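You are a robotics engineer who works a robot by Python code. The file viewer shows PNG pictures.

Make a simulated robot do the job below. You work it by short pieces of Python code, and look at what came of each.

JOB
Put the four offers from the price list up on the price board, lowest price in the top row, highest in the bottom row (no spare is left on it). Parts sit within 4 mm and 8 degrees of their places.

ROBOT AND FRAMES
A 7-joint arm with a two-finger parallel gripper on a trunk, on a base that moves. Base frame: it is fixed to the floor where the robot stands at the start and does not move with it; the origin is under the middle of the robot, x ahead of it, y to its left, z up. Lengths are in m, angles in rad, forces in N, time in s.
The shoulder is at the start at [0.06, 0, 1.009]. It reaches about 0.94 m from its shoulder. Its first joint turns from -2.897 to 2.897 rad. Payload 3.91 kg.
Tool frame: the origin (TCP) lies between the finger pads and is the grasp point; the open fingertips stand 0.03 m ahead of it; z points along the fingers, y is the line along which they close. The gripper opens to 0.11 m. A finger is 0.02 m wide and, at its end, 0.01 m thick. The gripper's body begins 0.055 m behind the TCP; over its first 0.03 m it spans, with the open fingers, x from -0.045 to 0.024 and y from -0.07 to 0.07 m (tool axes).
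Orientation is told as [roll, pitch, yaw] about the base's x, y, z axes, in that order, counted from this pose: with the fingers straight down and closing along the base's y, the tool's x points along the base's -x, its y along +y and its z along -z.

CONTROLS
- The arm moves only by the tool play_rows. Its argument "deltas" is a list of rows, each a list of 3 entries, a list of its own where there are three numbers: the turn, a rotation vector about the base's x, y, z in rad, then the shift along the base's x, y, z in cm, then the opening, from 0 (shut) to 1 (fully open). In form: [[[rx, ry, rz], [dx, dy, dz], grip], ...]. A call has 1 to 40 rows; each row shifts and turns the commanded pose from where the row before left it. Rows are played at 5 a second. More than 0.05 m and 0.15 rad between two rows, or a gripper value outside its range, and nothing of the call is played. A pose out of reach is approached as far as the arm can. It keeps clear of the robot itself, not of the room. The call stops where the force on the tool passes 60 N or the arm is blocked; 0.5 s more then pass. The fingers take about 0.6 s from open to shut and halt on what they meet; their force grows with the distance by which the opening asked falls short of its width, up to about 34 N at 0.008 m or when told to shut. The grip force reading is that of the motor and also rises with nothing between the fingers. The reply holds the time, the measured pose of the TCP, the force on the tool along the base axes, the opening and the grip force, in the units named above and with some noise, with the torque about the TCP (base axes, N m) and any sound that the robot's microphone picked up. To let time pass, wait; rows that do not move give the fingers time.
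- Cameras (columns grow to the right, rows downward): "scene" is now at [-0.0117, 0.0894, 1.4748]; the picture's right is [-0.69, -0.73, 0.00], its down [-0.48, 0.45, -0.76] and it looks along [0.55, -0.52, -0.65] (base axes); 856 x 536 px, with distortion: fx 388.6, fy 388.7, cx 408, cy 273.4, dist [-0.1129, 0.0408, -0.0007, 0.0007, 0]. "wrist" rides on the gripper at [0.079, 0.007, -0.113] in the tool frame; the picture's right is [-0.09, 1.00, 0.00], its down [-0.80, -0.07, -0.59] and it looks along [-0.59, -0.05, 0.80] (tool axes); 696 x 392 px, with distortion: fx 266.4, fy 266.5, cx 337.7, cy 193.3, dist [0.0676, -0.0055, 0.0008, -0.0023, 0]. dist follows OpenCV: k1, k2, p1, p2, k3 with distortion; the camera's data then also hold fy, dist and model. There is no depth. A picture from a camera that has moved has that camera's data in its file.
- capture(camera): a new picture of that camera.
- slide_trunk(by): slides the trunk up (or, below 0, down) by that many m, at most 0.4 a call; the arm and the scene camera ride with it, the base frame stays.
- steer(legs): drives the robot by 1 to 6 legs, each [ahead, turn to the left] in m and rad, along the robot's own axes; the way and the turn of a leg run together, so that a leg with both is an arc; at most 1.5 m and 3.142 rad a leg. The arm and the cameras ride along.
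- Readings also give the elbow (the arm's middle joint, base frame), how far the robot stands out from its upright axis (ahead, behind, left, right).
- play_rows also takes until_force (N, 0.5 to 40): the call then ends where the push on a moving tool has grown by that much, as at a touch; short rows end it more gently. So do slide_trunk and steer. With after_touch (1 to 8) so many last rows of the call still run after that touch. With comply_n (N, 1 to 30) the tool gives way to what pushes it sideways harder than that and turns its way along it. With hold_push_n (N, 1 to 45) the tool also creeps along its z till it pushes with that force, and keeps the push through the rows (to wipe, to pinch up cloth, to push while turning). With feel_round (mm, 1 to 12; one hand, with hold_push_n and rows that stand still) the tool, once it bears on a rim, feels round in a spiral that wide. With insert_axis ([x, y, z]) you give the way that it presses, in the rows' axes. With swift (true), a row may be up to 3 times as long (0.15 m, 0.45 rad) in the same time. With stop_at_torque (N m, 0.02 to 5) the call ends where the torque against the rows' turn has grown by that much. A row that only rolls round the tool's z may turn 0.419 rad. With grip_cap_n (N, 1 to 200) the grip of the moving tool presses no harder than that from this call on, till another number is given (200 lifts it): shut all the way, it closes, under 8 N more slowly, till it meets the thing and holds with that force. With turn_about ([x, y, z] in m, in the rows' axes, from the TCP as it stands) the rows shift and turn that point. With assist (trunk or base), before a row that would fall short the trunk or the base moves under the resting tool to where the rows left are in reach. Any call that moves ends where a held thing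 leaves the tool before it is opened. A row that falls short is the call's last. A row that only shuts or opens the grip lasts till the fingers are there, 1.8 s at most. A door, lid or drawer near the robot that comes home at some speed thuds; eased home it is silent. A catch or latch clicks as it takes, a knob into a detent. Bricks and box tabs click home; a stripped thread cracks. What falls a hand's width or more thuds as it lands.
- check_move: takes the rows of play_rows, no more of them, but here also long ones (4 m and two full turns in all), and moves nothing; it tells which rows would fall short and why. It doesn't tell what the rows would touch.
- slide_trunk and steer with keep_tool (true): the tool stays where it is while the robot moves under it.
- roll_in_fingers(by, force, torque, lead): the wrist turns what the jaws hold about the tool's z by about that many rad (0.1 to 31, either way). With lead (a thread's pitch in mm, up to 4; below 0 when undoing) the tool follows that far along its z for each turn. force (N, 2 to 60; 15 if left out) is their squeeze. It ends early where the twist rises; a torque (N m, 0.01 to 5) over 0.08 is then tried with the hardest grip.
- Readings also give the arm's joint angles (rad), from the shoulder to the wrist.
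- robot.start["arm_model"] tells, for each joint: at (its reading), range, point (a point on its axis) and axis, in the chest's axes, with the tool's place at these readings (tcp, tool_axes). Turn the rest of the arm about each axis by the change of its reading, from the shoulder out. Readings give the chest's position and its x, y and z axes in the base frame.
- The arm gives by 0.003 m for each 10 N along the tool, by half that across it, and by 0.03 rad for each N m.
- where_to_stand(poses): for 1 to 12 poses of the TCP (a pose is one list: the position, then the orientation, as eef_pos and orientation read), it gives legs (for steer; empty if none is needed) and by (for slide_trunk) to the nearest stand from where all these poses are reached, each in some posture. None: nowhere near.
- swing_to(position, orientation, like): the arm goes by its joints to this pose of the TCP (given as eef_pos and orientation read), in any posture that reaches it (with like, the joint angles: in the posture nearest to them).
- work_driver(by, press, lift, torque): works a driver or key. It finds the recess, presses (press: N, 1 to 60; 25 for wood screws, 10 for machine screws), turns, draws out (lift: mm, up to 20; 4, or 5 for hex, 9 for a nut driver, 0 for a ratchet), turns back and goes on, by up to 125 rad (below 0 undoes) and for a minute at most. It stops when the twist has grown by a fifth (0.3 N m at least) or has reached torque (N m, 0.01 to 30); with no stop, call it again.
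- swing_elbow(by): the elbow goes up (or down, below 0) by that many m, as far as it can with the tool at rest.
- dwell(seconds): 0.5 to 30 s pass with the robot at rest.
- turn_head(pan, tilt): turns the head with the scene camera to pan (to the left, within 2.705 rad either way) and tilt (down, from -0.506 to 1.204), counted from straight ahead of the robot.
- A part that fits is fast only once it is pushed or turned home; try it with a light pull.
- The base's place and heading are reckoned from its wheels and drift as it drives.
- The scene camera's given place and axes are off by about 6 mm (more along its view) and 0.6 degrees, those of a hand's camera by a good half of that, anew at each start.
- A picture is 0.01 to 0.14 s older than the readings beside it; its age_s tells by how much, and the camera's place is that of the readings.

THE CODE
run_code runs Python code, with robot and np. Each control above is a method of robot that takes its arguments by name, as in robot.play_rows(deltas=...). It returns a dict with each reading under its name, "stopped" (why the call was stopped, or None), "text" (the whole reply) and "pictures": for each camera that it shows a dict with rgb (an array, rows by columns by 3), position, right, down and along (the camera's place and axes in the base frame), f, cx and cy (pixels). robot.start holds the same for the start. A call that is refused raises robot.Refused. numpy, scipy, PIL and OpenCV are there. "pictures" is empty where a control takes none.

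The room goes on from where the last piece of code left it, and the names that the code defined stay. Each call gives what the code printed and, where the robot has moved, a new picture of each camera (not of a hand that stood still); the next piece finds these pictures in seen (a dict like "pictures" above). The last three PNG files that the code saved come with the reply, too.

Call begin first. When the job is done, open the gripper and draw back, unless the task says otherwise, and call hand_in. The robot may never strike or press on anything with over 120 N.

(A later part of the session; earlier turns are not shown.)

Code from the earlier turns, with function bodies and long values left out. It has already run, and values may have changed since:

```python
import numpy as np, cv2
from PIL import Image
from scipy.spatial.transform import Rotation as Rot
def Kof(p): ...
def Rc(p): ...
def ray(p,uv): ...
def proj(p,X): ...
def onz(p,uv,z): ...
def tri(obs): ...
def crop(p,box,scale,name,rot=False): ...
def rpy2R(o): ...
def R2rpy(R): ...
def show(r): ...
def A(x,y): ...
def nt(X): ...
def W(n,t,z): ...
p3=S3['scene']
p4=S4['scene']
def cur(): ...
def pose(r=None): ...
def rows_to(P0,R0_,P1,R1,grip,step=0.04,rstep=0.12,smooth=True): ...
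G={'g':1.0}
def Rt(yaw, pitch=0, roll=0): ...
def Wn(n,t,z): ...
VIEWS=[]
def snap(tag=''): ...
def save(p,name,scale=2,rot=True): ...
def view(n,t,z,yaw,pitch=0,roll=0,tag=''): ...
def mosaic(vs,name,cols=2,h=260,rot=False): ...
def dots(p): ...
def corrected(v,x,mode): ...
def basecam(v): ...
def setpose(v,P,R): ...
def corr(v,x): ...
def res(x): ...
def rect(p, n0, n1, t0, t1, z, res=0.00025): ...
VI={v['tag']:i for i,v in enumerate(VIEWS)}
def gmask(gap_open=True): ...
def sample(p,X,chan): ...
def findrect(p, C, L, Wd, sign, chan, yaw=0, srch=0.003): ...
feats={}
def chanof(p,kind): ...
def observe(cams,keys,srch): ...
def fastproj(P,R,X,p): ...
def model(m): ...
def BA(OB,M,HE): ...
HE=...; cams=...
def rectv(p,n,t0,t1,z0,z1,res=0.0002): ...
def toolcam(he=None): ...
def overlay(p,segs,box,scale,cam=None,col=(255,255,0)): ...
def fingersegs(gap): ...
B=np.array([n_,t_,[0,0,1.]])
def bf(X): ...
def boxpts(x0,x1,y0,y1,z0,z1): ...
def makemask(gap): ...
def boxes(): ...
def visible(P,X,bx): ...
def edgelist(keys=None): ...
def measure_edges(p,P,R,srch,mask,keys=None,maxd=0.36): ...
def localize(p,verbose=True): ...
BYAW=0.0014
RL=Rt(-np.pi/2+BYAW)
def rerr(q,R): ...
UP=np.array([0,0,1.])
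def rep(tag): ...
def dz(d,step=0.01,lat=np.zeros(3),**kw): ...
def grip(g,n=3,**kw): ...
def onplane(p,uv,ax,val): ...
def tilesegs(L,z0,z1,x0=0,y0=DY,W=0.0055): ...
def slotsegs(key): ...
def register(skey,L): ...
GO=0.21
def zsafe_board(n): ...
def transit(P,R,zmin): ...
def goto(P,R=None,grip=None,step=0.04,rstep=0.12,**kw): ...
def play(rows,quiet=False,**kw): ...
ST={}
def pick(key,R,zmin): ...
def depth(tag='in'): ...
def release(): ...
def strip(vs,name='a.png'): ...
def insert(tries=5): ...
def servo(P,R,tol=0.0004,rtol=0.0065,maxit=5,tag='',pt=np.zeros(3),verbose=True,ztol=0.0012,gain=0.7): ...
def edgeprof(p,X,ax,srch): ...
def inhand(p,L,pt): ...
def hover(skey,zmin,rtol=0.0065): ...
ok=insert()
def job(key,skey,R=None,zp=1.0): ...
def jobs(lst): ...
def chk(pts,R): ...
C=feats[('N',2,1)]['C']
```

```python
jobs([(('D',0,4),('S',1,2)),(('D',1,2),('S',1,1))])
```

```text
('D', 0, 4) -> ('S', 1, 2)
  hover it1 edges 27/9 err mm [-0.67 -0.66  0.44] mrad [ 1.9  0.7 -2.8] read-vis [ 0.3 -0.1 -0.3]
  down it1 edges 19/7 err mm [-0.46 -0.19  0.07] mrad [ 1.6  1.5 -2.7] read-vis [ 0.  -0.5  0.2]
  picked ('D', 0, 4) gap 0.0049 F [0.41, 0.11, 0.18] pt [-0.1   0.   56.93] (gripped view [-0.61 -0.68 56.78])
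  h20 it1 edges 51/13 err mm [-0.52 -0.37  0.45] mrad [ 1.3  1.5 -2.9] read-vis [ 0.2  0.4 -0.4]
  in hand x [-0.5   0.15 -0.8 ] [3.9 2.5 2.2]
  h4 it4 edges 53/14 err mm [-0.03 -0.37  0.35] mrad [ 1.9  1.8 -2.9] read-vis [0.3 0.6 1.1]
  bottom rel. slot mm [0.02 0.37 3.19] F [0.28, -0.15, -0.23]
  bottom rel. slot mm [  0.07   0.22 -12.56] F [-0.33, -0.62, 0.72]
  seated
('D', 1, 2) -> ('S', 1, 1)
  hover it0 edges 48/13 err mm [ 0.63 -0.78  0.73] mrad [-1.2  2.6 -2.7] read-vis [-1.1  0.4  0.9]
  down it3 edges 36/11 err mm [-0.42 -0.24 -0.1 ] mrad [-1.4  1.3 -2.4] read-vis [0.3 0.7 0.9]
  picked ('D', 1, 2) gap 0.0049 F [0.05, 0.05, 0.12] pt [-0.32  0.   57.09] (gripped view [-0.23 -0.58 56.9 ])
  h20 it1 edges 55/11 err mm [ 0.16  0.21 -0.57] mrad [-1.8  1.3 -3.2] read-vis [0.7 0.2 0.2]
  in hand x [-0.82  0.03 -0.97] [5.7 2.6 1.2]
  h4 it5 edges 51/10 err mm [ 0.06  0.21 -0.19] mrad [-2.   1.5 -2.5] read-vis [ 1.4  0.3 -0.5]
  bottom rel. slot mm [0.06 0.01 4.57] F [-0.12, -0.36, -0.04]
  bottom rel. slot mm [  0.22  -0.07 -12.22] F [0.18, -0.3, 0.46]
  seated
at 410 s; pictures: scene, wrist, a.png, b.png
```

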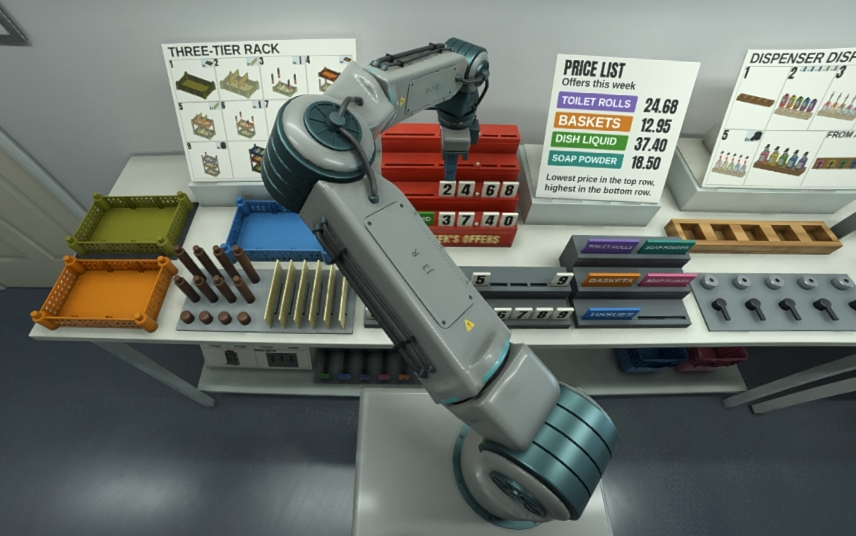

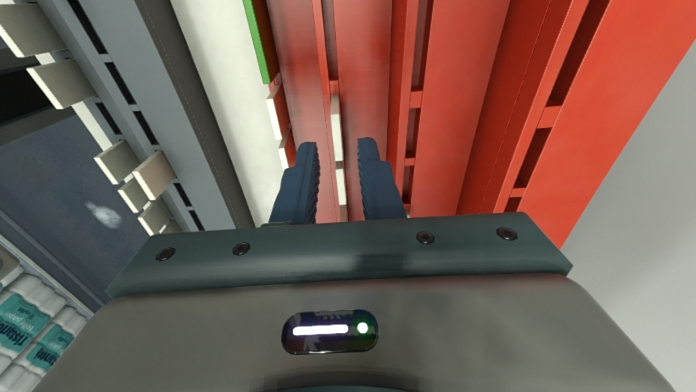

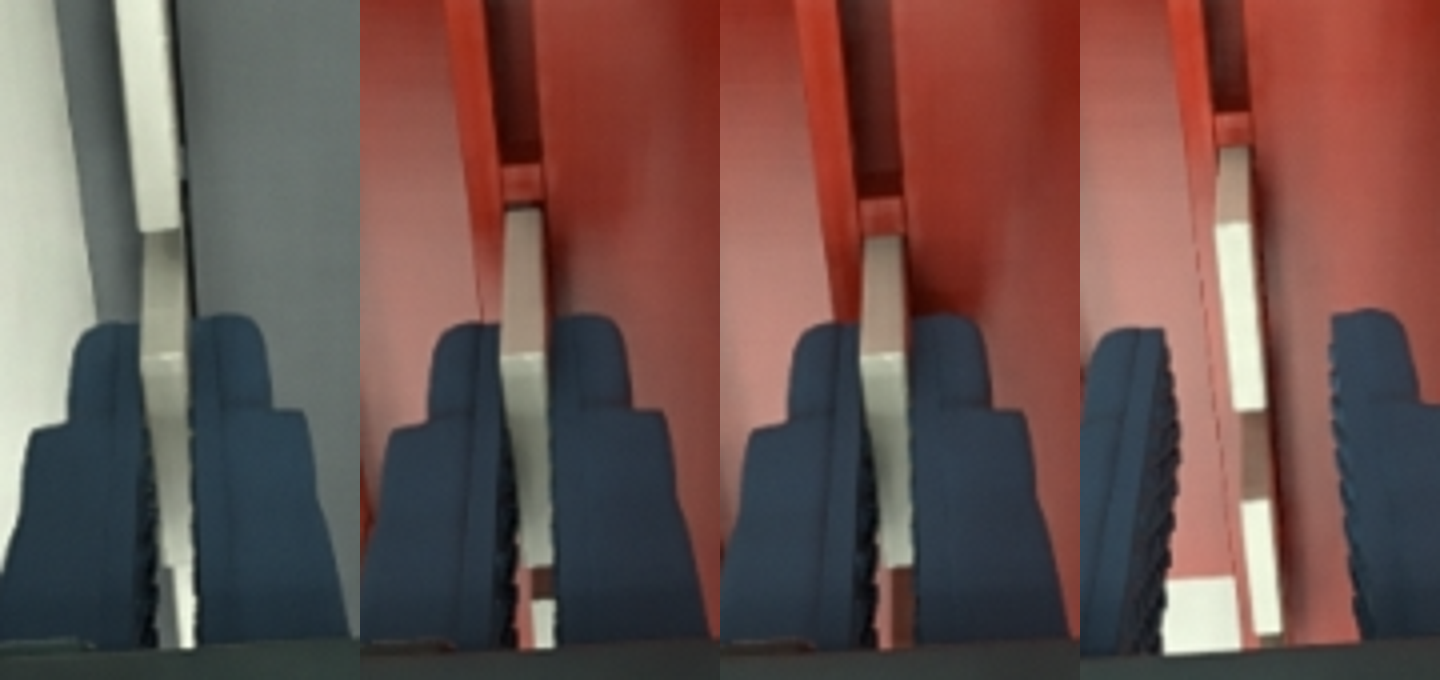

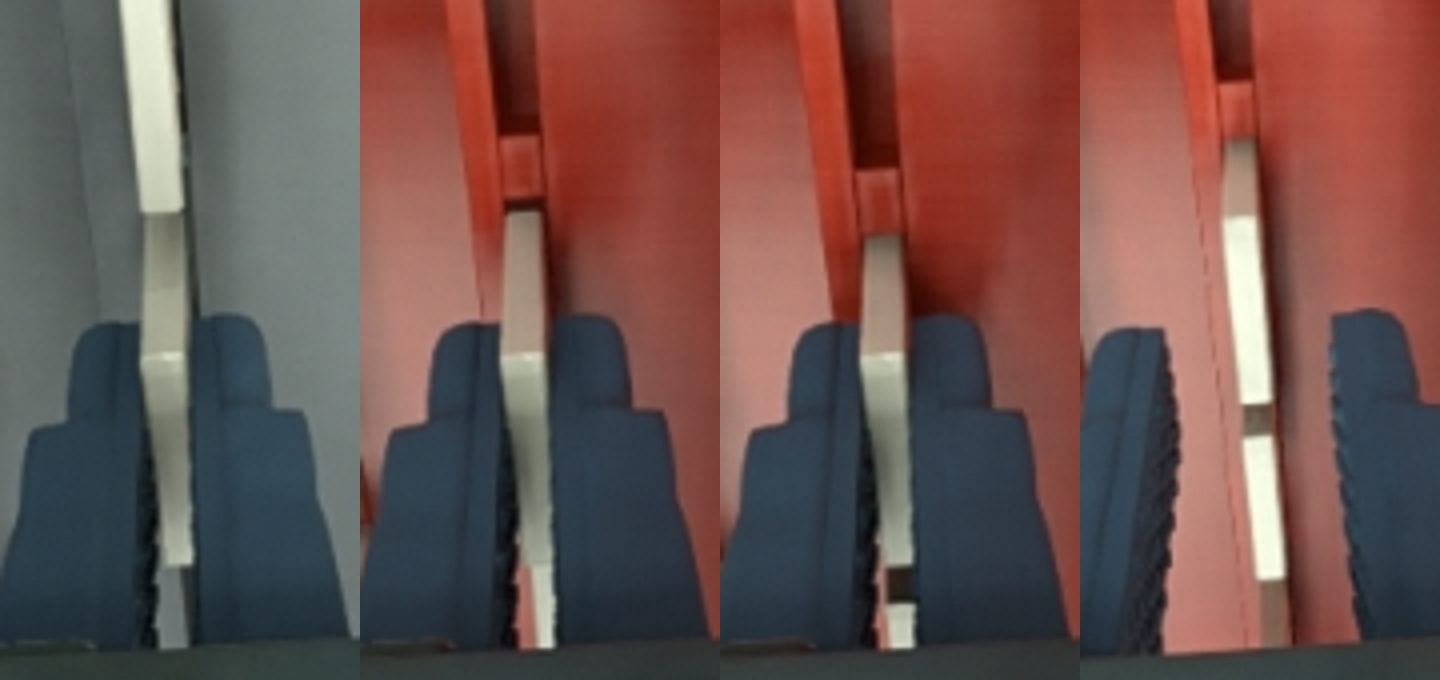

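```python
jobs([(('N',2,0),('S',1,0),dict(zp=1.06))])
```

```text
('N', 2, 0) -> ('S', 1, 0)
  hover it1 edges 50/3 err mm [-0.43  0.28  1.02] mrad [-2.1 -0.  -2. ] read-vis [-0.2  0.3  3. ]
  down it4 edges 40/3 err mm [ 0.01  0.27 -0.75] mrad [-1.8  0.4 -2.2] read-vis [ 0.4 -0.5  1.8]
  picked ('N', 2, 0) gap 0.0049 F [-0.52, -0.09, 0.23] pt [ 0.16  0.   57.75] (gripped view [-0.13 -0.93 59.02])
  h20 it2 edges 45/5 err mm [ 0.57 -0.24 -0.17] mrad [-1.1  0.3 -2.4] read-vis [ 0.5 -0.7 -1. ]
  in hand x [ 0.66  0.36 -0.04] [4.6 2.6 0.2]
  h4 it3 edges 48/6 err mm [ 0.16  0.12 -0.33] mrad [-1.   1.1 -2.6] read-vis [-0.1 -0.2  0. ]
  bottom rel. slot mm [-0.15 -0.1   3.84] F [0.36, 0.16, -0.21]
  bottom rel. slot mm [  0.49   0.53 -10.5 ] F [0.05, -0.19, 0.72]
  bottom rel. slot mm [  0.59   0.67 -10.5 ] F [-0.91, 0.31, 0.42]
  NOT SEATED
at 445 s; pictures: scene, wrist, a.png
```

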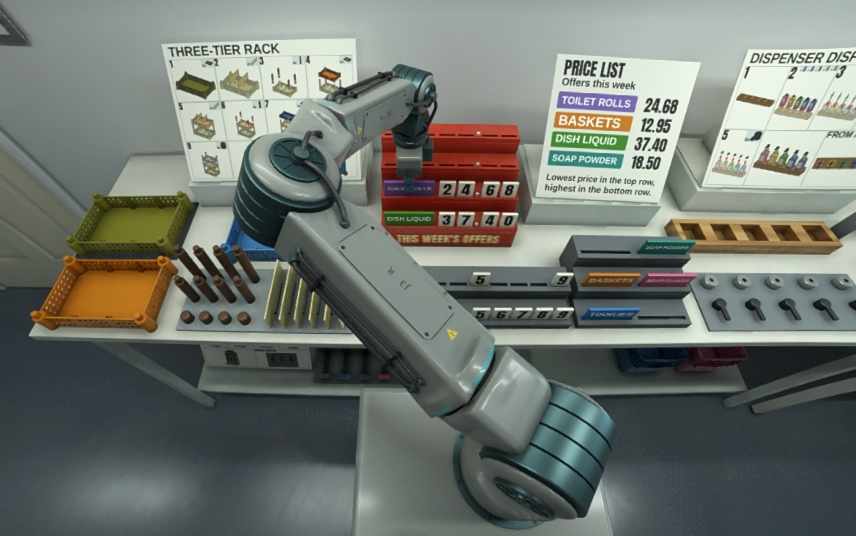

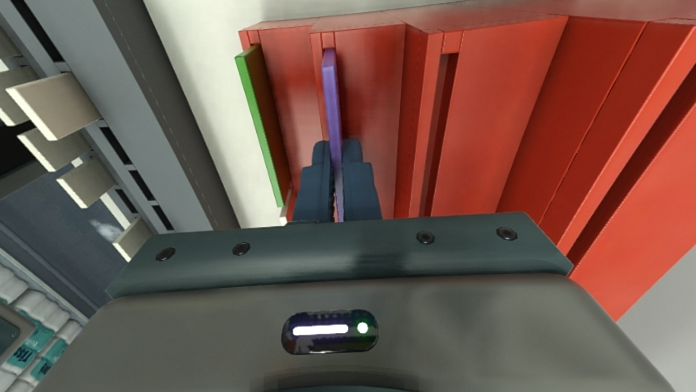

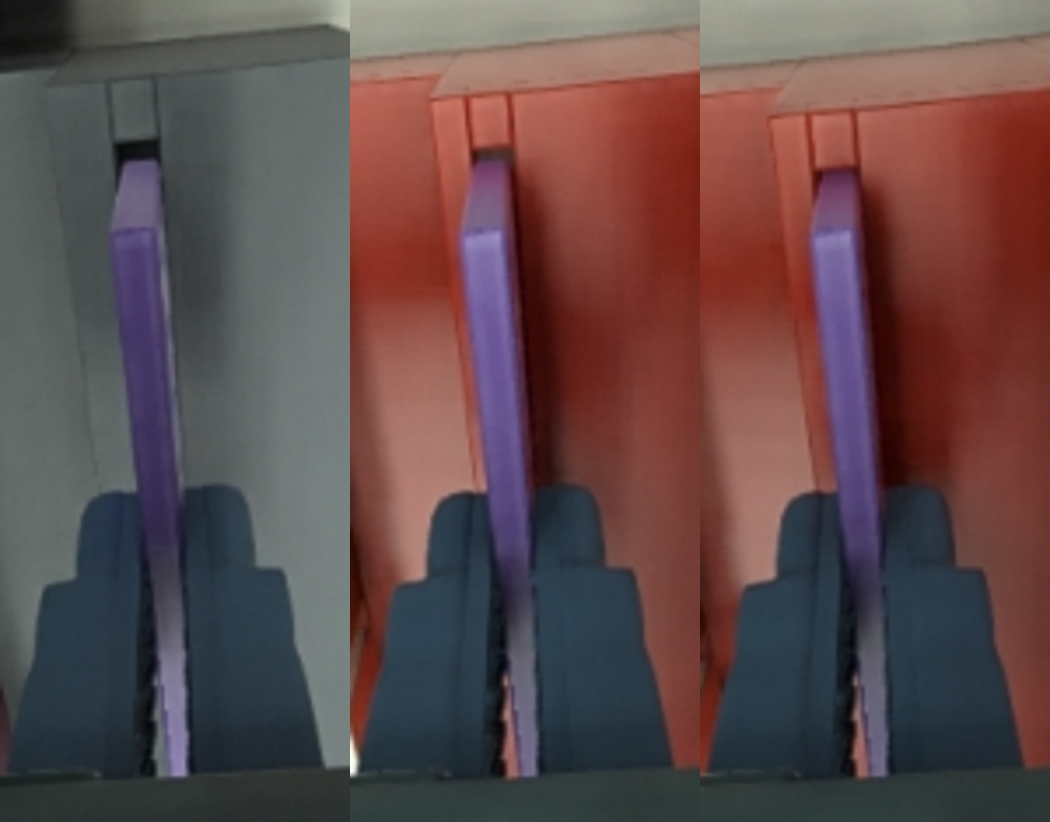

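```python
release()
G['g']=1.0
goto(Wn(0.70,-0.03,1.12),RL)
SV=[view(0.72,-0.03,1.12,0,0,tag='s1'),view(0.72,-0.13,1.12,0,0,tag='s2'),view(0.68,-0.08,1.12,0,0.1,tag='s3'),view(0.70,0.03,1.12,0,0.0,tag='s4')]
def survey(SV,keys,update=True):
    L=[localize(v) for v in SV]
    for key in keys:
        f=feats[key]; f['kind']='N' if key[2]==0 else 'D'; ob=[]
        for v in L:
            v['mask']=makemask(v['gap'])
            ch=v['rgb'].astype(float); ch=ch.mean(2) if key[2] else ch[...,1]+ch[...,2]
            o=findrect(v,f['C'],f['L'],0.0059,1,ch,yaw=BYAW,srch=0.003)
            if o is not None and abs(o[1][0]-0.0059)<0.001 and abs(o[1][1]-f['L'])<0.002: ob.append((v,proj(v,o[0])))
        if len(ob)>=2:
            X,e=tri(ob); print(key,len(ob),'top rel. slot mm',(B@(X-feats[('S',)+key[1:]]['C'])*1000).round(1),'res',np.abs(e).max())
        else: print(key,len(ob))
    return L
L=survey(SV,[k for k in feats if k[0]=='P'])
save(SV[2],'a.png')
```

```text
loc s1: edges 71 (t 12) med 0.15px shift [-0.2  0.1  0.4] tcp [ 0.7205 -0.0296  1.1181] read [ 0.7201 -0.0306  1.1182]
loc s2: edges 75 (t 17) med 0.14px shift [0.  0.9 0. ] tcp [ 0.7181 -0.1312  1.1215] read [ 0.7182 -0.1326  1.1209]
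loc s3: edges 33 (t 7) med 0.10px shift [0.2 0.  0.4] tcp [ 0.6812 -0.0776  1.1216] read [ 0.6809 -0.0788  1.1209]
loc s4: edges 26 (t 3) med 0.16px shift [-0.9 -0.2 -0. ] tcp [0.6995 0.0326 1.1186] read [0.7005 0.0324 1.1188]
('P', 0, 4) 4 top rel. slot mm [-0.7 -0.5 40.1] res 0.2
('P', 0, 3) 4 top rel. slot mm [ 0.1 -0.4 40. ] res 0.2
('P', 0, 2) 4 top rel. slot mm [-0.6 -0.3 39.7] res 0.2
('P', 0, 1) 4 top rel. slot mm [-0.6  0.5 39.4] res 0.2
('P', 0, 0) 1
('P', 1, 4) 4 top rel. slot mm [-0.1 -0.  40.1] res 0.2
('P', 1, 3) 4 top rel. slot mm [-1.1  0.7 40.5] res 0.3
('P', 1, 2) 4 top rel. slot mm [-0.4  0.6 39.9] res 0.1
('P', 1, 1) 4 top rel. slot mm [-0.4  0.1 40.1] res 0.2
('P', 1, 0) 4 top rel. slot mm [ 0.3 -0.4 39.9] res 0.7
at 459 s; pictures: scene, wrist, a.png
```

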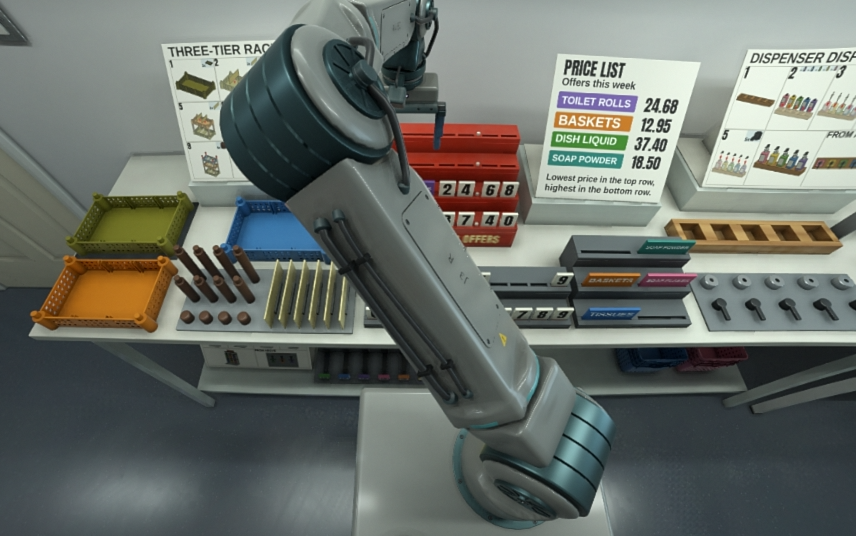

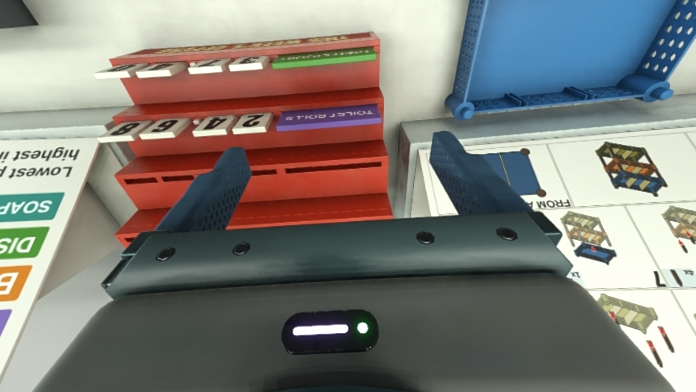

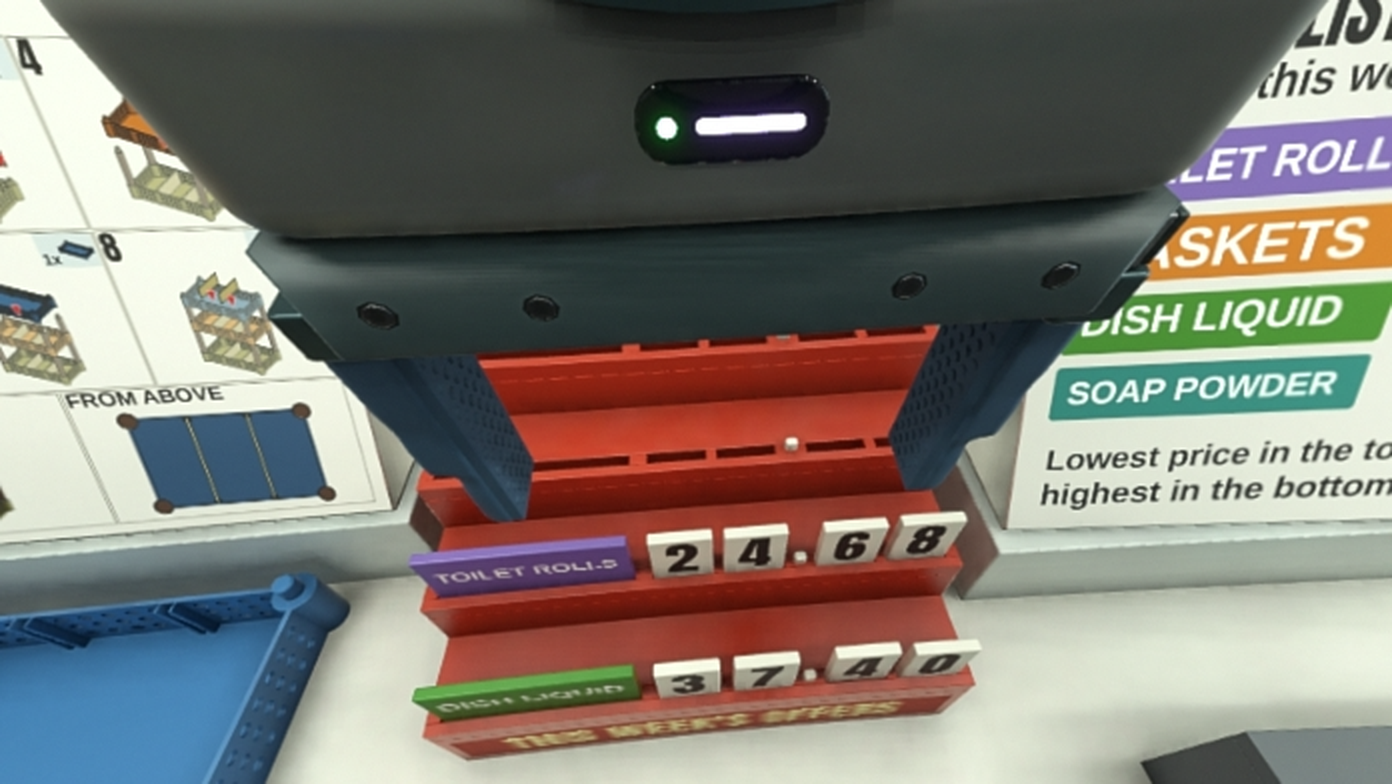

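```python
def adopt(L,keys):
    for key in keys:
        f=feats[key]; ds=[]
        if key[2]==0: continue
        C=feats[('S',)+key[1:]]['C']+UP*0.040
        for v in L:
            o=findrect(v,C,f['L'],0.0059,1,v['rgb'].astype(float).mean(2),yaw=BYAW,srch=0.003)
            if o is not None and abs(o[1][0]-0.0059)<0.001 and abs(o[1][1]-f['L'])<0.002: ds.append(o[0])
        if len(ds)>=2: f['C']=np.median(ds,0); f['skip']=False; f['sig']=1.5
adopt(L,[k for k in feats if k[0]=='P'])
v=view(0.64,-0.25,1.14,0,0.4,tag='pl0')
v=view(0.68,-0.45,1.13,0,0.75,tag='pl')
crop(v,(150,0,560,230),3.4,'a.png',rot=True)
c0=cams[VI['b0']]; c8=cams[VI['b8']]
for nm,a,b in [('tier BR',(356,178),(514,68)),('PL BL',(536,196),(169,58))]:
    X,e=tri([(p4,a),(c0,b)]); print(nm,bf(X),e)
sc=seen['scene']
X,e=tri([(p4,(356,38)),(p3,(362,17))]); print('tier TR',bf(X),e)
```

```text
tier BR [0.8065 0.143  0.9097] [array([2.3, 3.2]), array([5. , 5.7])]
PL BL [ 0.7502 -0.2705  0.9168] [array([-1.6,  1. ]), array([-3.2,  1.9])]
tier TR [0.9144 0.1253 1.1968] [array([1. , 0.4]), array([-1. , -0.4])]
at 465 s; pictures: scene, wrist, a.png
```

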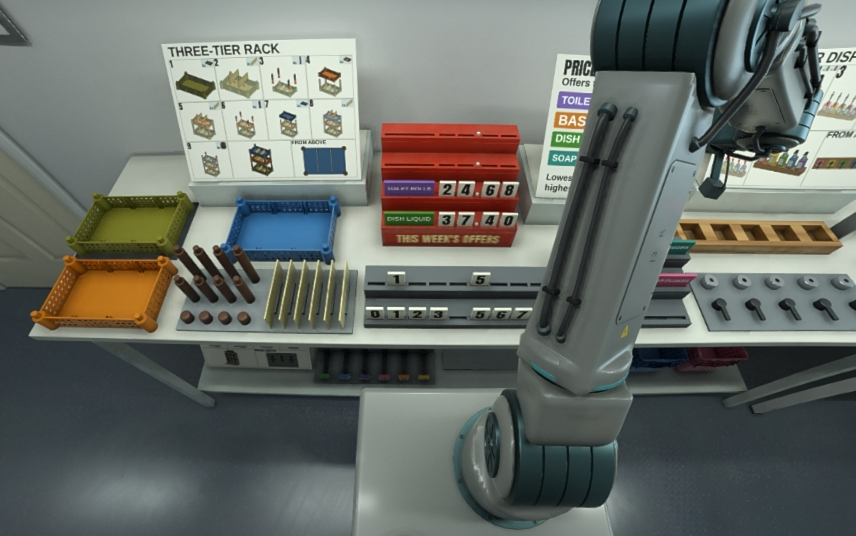

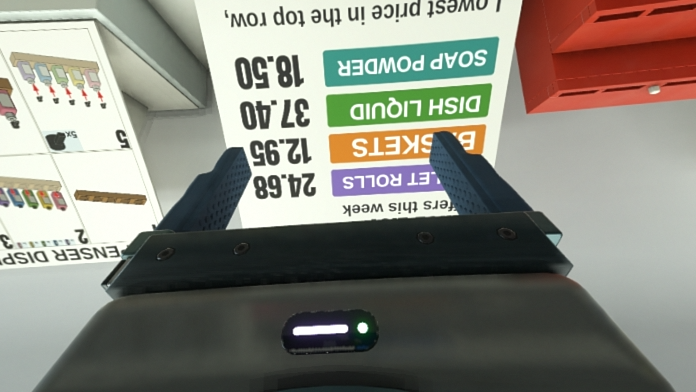

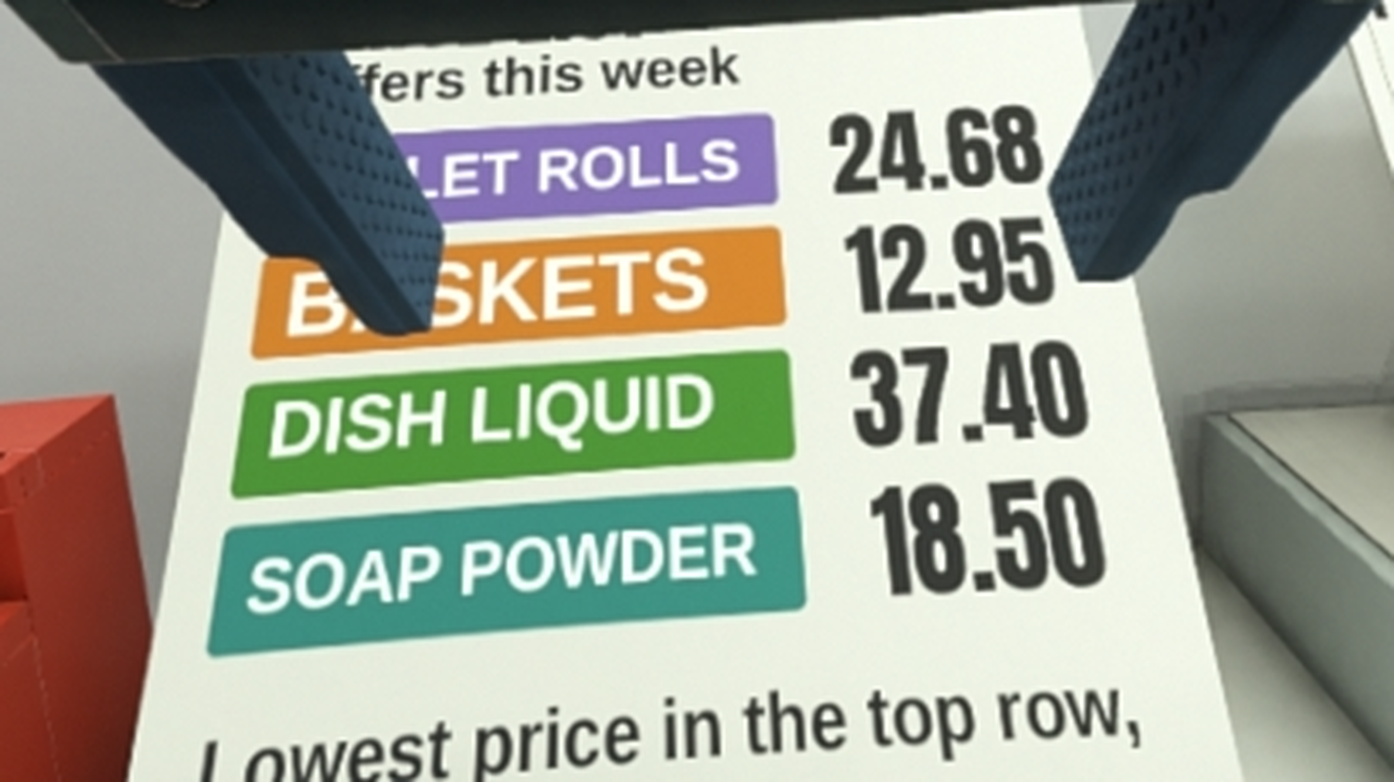

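```python
X,e=tri([(corr(VIEWS[55],HE),(163,30)),(cams[VI['r1']],(496,19))]); print('divider top',bf(X),e)
G['g']=GO
r=goto(Wn(0.60,-0.25,1.13),Rt(0,0.1))
r=goto(Wn(0.56,-0.05,1.08),RL); show(r)
if X[2]<0.94: jobs([(('D',0,0),('S',2,4)),(('D',1,5),('S',2,3))])
```

```text
divider top [0.4497 0.1549 0.8738] [array([-0.8, -0.6]), array([-0.5,  0.4])]
{'stopped': None, 'clock': 470.3, 'eef_pos': [0.5167, -0.2212, 1.0781], 'orientation': [0.008, -0.003, -1.897], 'contact_force': [-0.2, -0.2, -0.3], 'finger_gap': 0.0229, 'grip_force': 0.1, 'joint angles': [-1.356, 0.963, -1.679, 2.161, 1.004, 1.316, 0.81], 'elbow': [0.3233, 0.0687, 1.3494]}
('D', 0, 0) -> ('S', 2, 4)
  hover it1 edges 17/5 err mm [-0.54  0.83  0.04] mrad [0.3 2.1 1.5] read-vis [-0.3 -0.5  0. ]
  down it2 edges 9/3 err mm [-0.31 -0.28  0.87] mrad [-0.4  1.5  1.2] read-vis [ 0.  -0.9  0.4]
  picked ('D', 0, 0) gap 0.0047 F [-0.17, -0.18, 0.17] pt [-0.3   0.   56.13] (gripped view [-0.85 -0.04 56.46])
  h20 it2 edges 58/15 err mm [-0.46 -0.4  -0.08] mrad [ 4.1 -3.   1.2] read-vis [-0.2  0.3 -0.2]
  in hand x [-1.05  0.25 -2.15] [4.7 1.9 2.3]
  h4 it1 edges 56/14 err mm [-0.13  0.04 -0.2 ] mrad [ 3.4 -2.6  0.4] read-vis [ 1.1 -0.1  0.6]
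  bottom rel. slot mm [ 0.16 -0.09  3.67] F [-0.07, -0.07, -0.07]
  bottom rel. slot mm [ -0.53   0.42 -11.41] F [0.78, -1.19, 0.71]
  seated
('D', 1, 5) -> ('S', 2, 3)
  hover it1 edges 41/12 err mm [ 0.06  0.42 -0.  ] mrad [ 3.5  1.  -0.1] read-vis [-1.2 -0.9  0.1]
  down it3 edges 29/10 err mm [-0.01 -0.04  0.42] mrad [3.2 0.9 0. ] read-vis [-1.5  0.7  0.1]
  picked ('D', 1, 5) gap 0.0052 F [-0.07, 0.03, 0.54] pt [ 0.14  0.   56.58] (gripped view [ 0.42 -0.25 56.38])
  h20 it1 edges 72/16 err mm [-0.37  0.07  0.1 ] mrad [ 3.1  0.3 -0.5] read-vis [-0.9 -0.7  0.1]
  in hand x [0.64 1.14 0.24] [4.2 1.4 2.4]
  h4 it1 edges 68/16 err mm [0.04 0.05 0.36] mrad [ 3.  -0.1 -1. ] read-vis [ 1.3 -0.5 -0.4]
  bottom rel. slot mm [-0.07 -0.05  3.14] F [-0.37, 0.05, -0.27]
  bottom rel. slot mm [ -0.42  -0.12 -12.3 ] F [0.12, 0.54, 0.35]
  seated
at 535 s; pictures: scene, wrist, a.png, b.png
```

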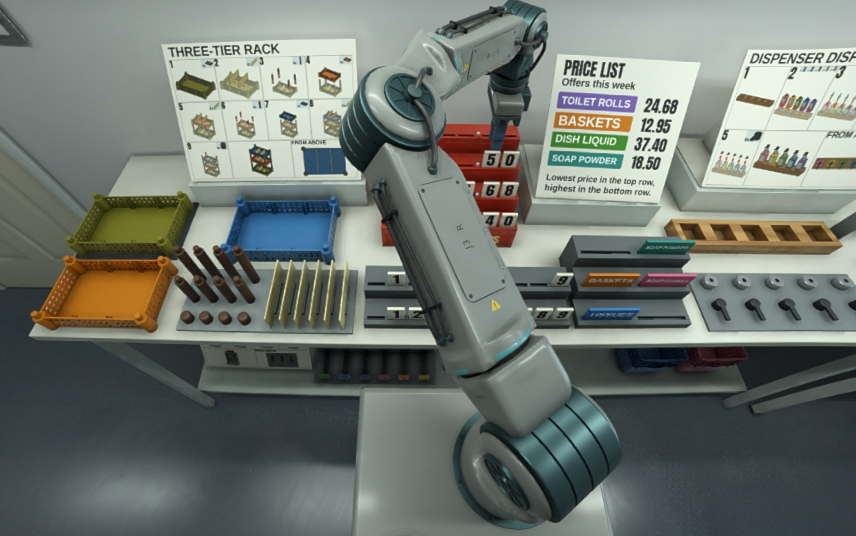

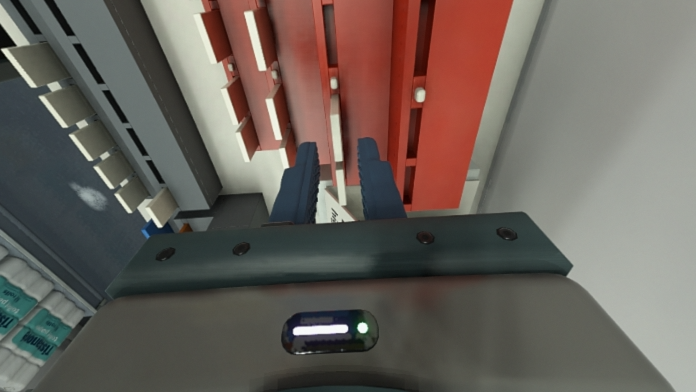

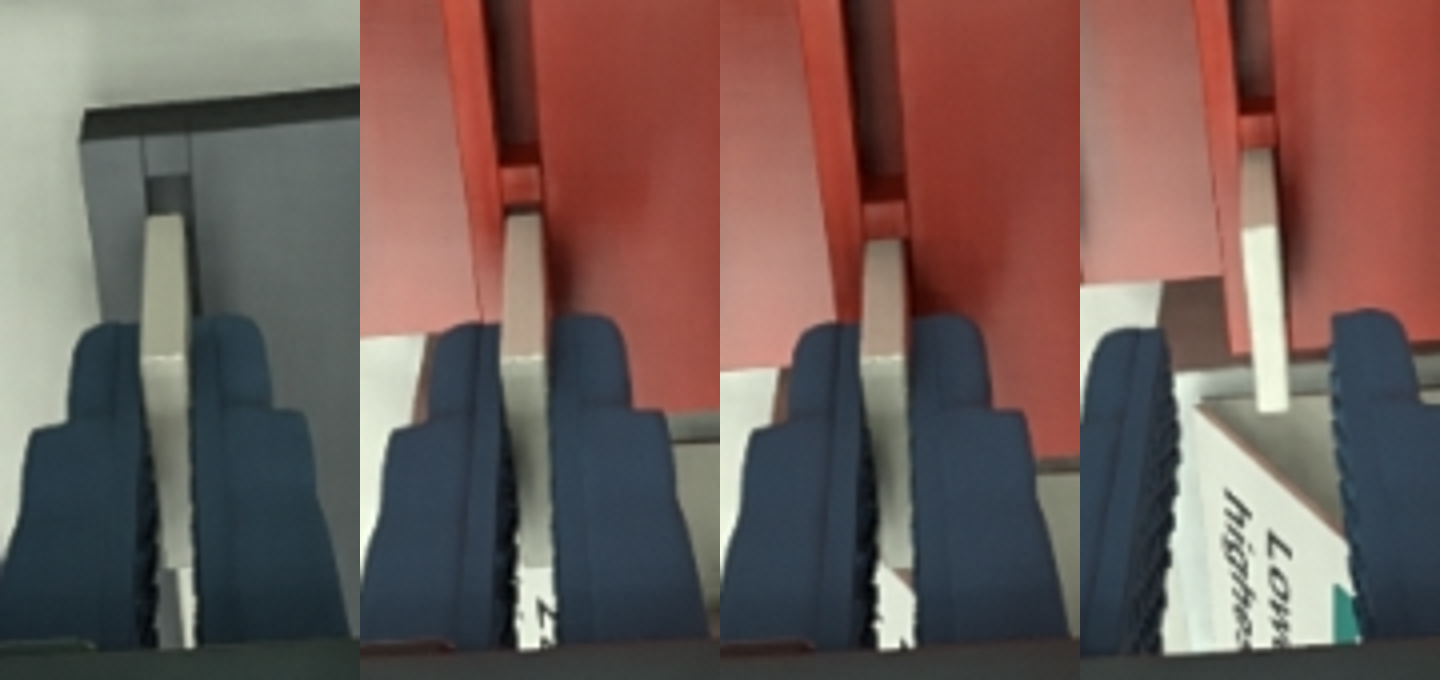

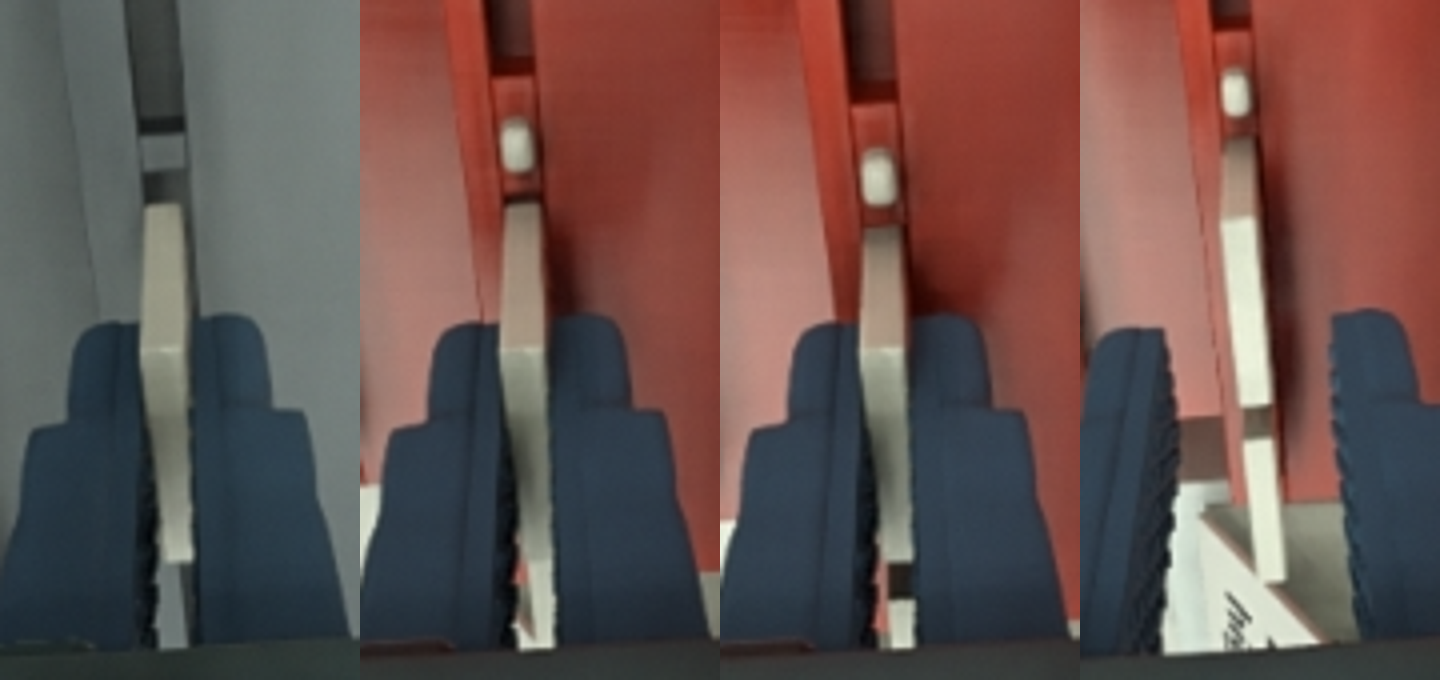

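```python
jobs([(('D',0,8),('S',2,2)),(('D',1,1),('S',2,1))])
```

```text
('D', 0, 8) -> ('S', 2, 2)
  hover it0 edges 26/8 err mm [-0.49  0.23 -0.78] mrad [ 3.9  0.4 -0.1] read-vis [-0.2  0.7  0.2]
  down it3 edges 18/6 err mm [-0.46  0.21 -0.3 ] mrad [2.9 0.4 0.4] read-vis [-0.5 -0.2 -0.2]
  picked ('D', 0, 8) gap 0.0051 F [-0.23, 0.26, -0.13] pt [ 0.38  0.   57.29] (gripped view [ 0.13  0.52 57.07])
  h20 it1 edges 79/21 err mm [ 0.33 -0.1  -0.81] mrad [3.8 1.4 0.1] read-vis [-1.  -0.4 -0.7]
  in hand x [0.63 1.28 0.68] [5.2 2.1 2.6]
  h4 it0 edges 74/20 err mm [ 0.11  0.21 -0.64] mrad [ 2.7  0.9 -0.2] read-vis [0.2 0.6 0.2]
  bottom rel. slot mm [-0.13 -0.2   4.14] F [-0.28, -0.21, -0.33]
  bottom rel. slot mm [ -0.29  -0.17 -11.05] F [-0.34, 0.51, 0.4]
  seated
('D', 1, 1) -> ('S', 2, 1)
  hover it1 edges 21/6 err mm [-0.03 -0.14  0.61] mrad [4.6 0.6 1.4] read-vis [0.3 0.5 0.1]
  down it2 edges 17/5 err mm [ 0.34 -0.33  0.04] mrad [ 4.1 -0.1  0.6] read-vis [ 0.3  0.1 -0.2]
  picked ('D', 1, 1) gap 0.0051 F [-0.02, 0.38, -0.2] pt [-0.1   0.   56.97] (gripped view [-0.1   0.07 57.58])
  h20 it1 edges 67/16 err mm [-0.19  0.27  0.12] mrad [4.9 0.9 0.2] read-vis [-0.2  0.6  0.8]
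  in hand x [-0.4   0.05 -0.75] [4.9 2.5 2.6]
  h4 it7 edges 62/14 err mm [0.33 0.43 0.28] mrad [5.4 0.8 0.4] read-vis [ 0.1 -0.  -0.2]
  bottom rel. slot mm [-0.3  -0.41  3.22] F [-0.07, 0.41, -0.09]
  bottom rel. slot mm [ -0.06   0.03 -12.36] F [-0.39, -0.01, 2.84]
  seated
at 602 s; pictures: scene, wrist, a.png, b.png
```

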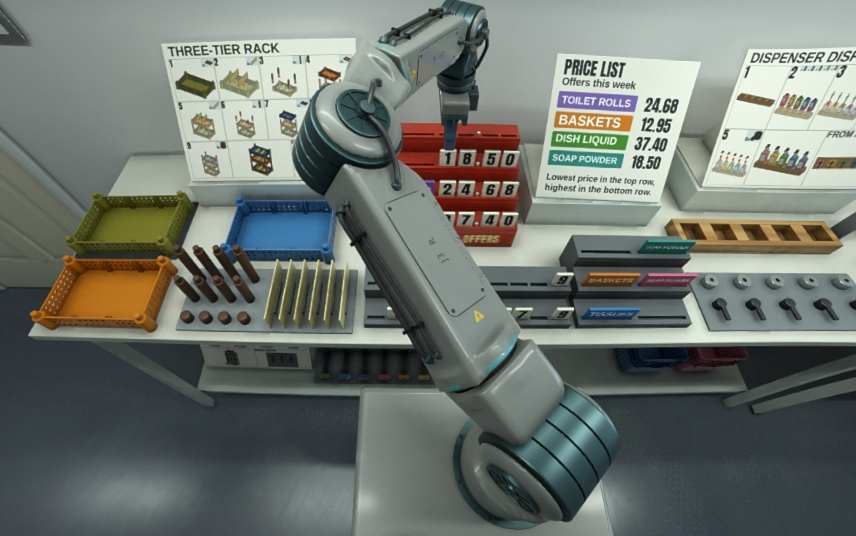

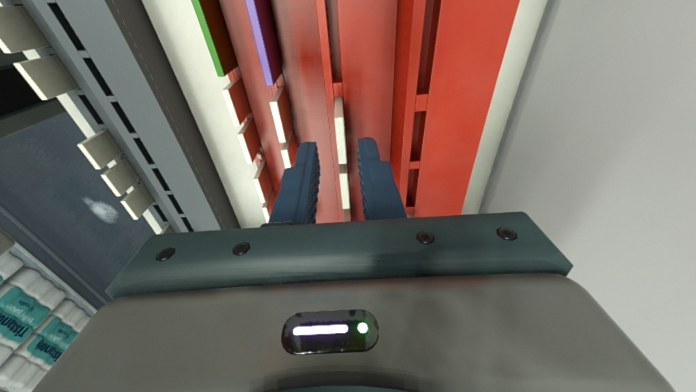

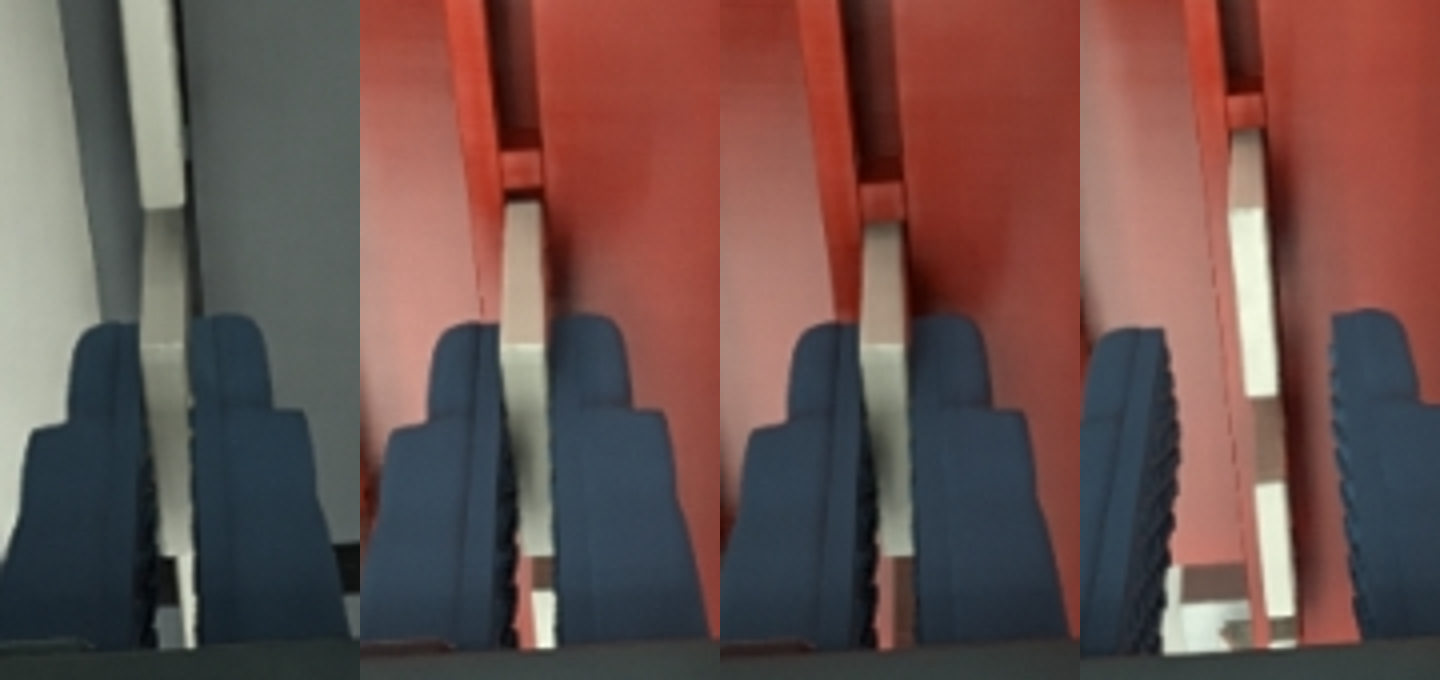

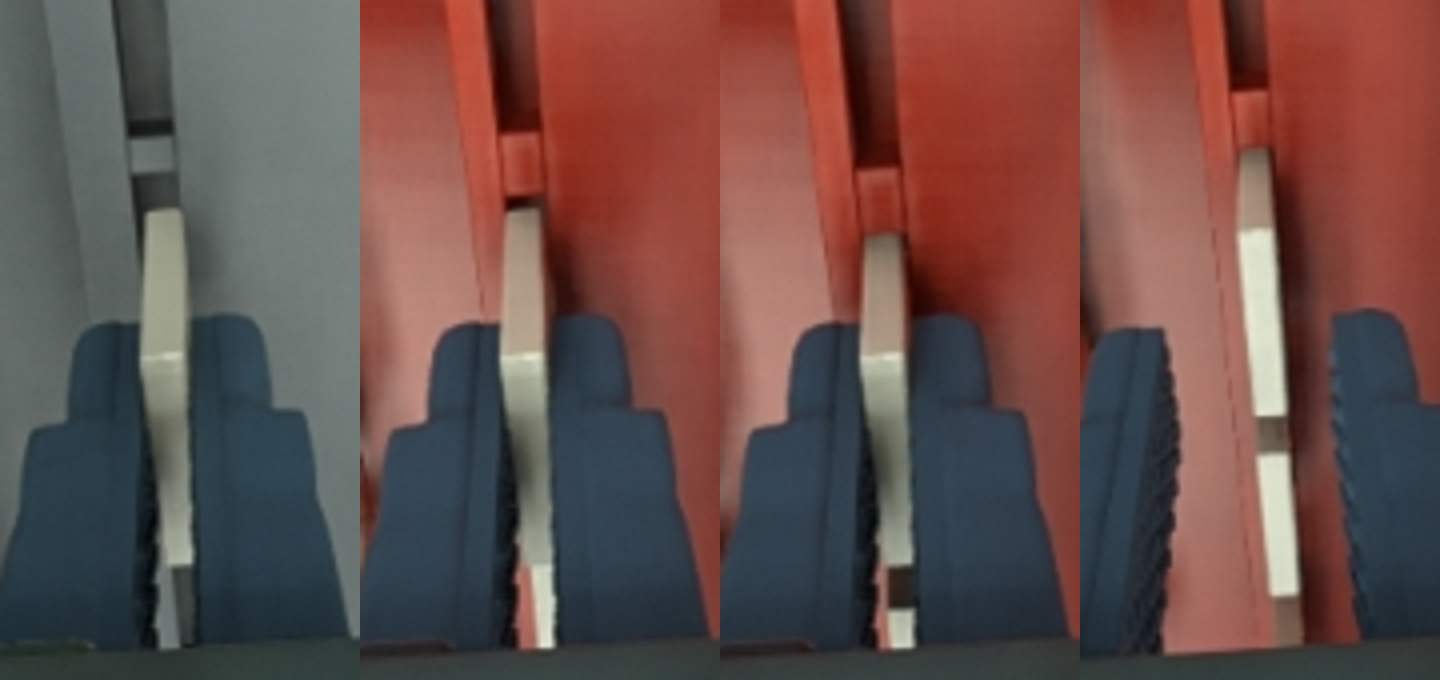

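```python
jobs([(('N',2,1),('S',2,0),dict(zp=1.07))])
```

```text
('N', 2, 1) -> ('S', 2, 0)
  hover it1 edges 31/3 err mm [ 0.32  0.08 -0.16] mrad [ 3.1 -1.4 -1.7] read-vis [-0.5 -1.   1.6]
  down it4 edges 31/4 err mm [-0.03 -0.22 -0.23] mrad [ 3.1 -0.7 -1.6] read-vis [-0.6 -0.   1.2]
  picked ('N', 2, 1) gap 0.0052 F [-0.08, -0.16, -0.03] pt [-0.04  0.   57.23] (gripped view [ 0.67 -0.14 56.12])
  h20 it1 edges 35/5 err mm [ 0.61  0.73 -0.32] mrad [ 4.  -1.3 -1.1] read-vis [-0.1  1.3  1. ]
  in hand x [ 1.46  0.81 -2.34] [4.6 2.4 0.2]
  h4 it3 edges 27/3 err mm [ 0.23  0.11 -0.4 ] mrad [ 4.4 -0.9 -0.8] read-vis [-0.6  0.3  0.7]
  bottom rel. slot mm [-0.25 -0.11  3.91] F [0.17, 0.1, -0.13]
  bottom rel. slot mm [  0.3   0.5 -12.8] F [0.2, 0.06, 0.44]
  seated
at 640 s; pictures: scene, wrist, a.png
```

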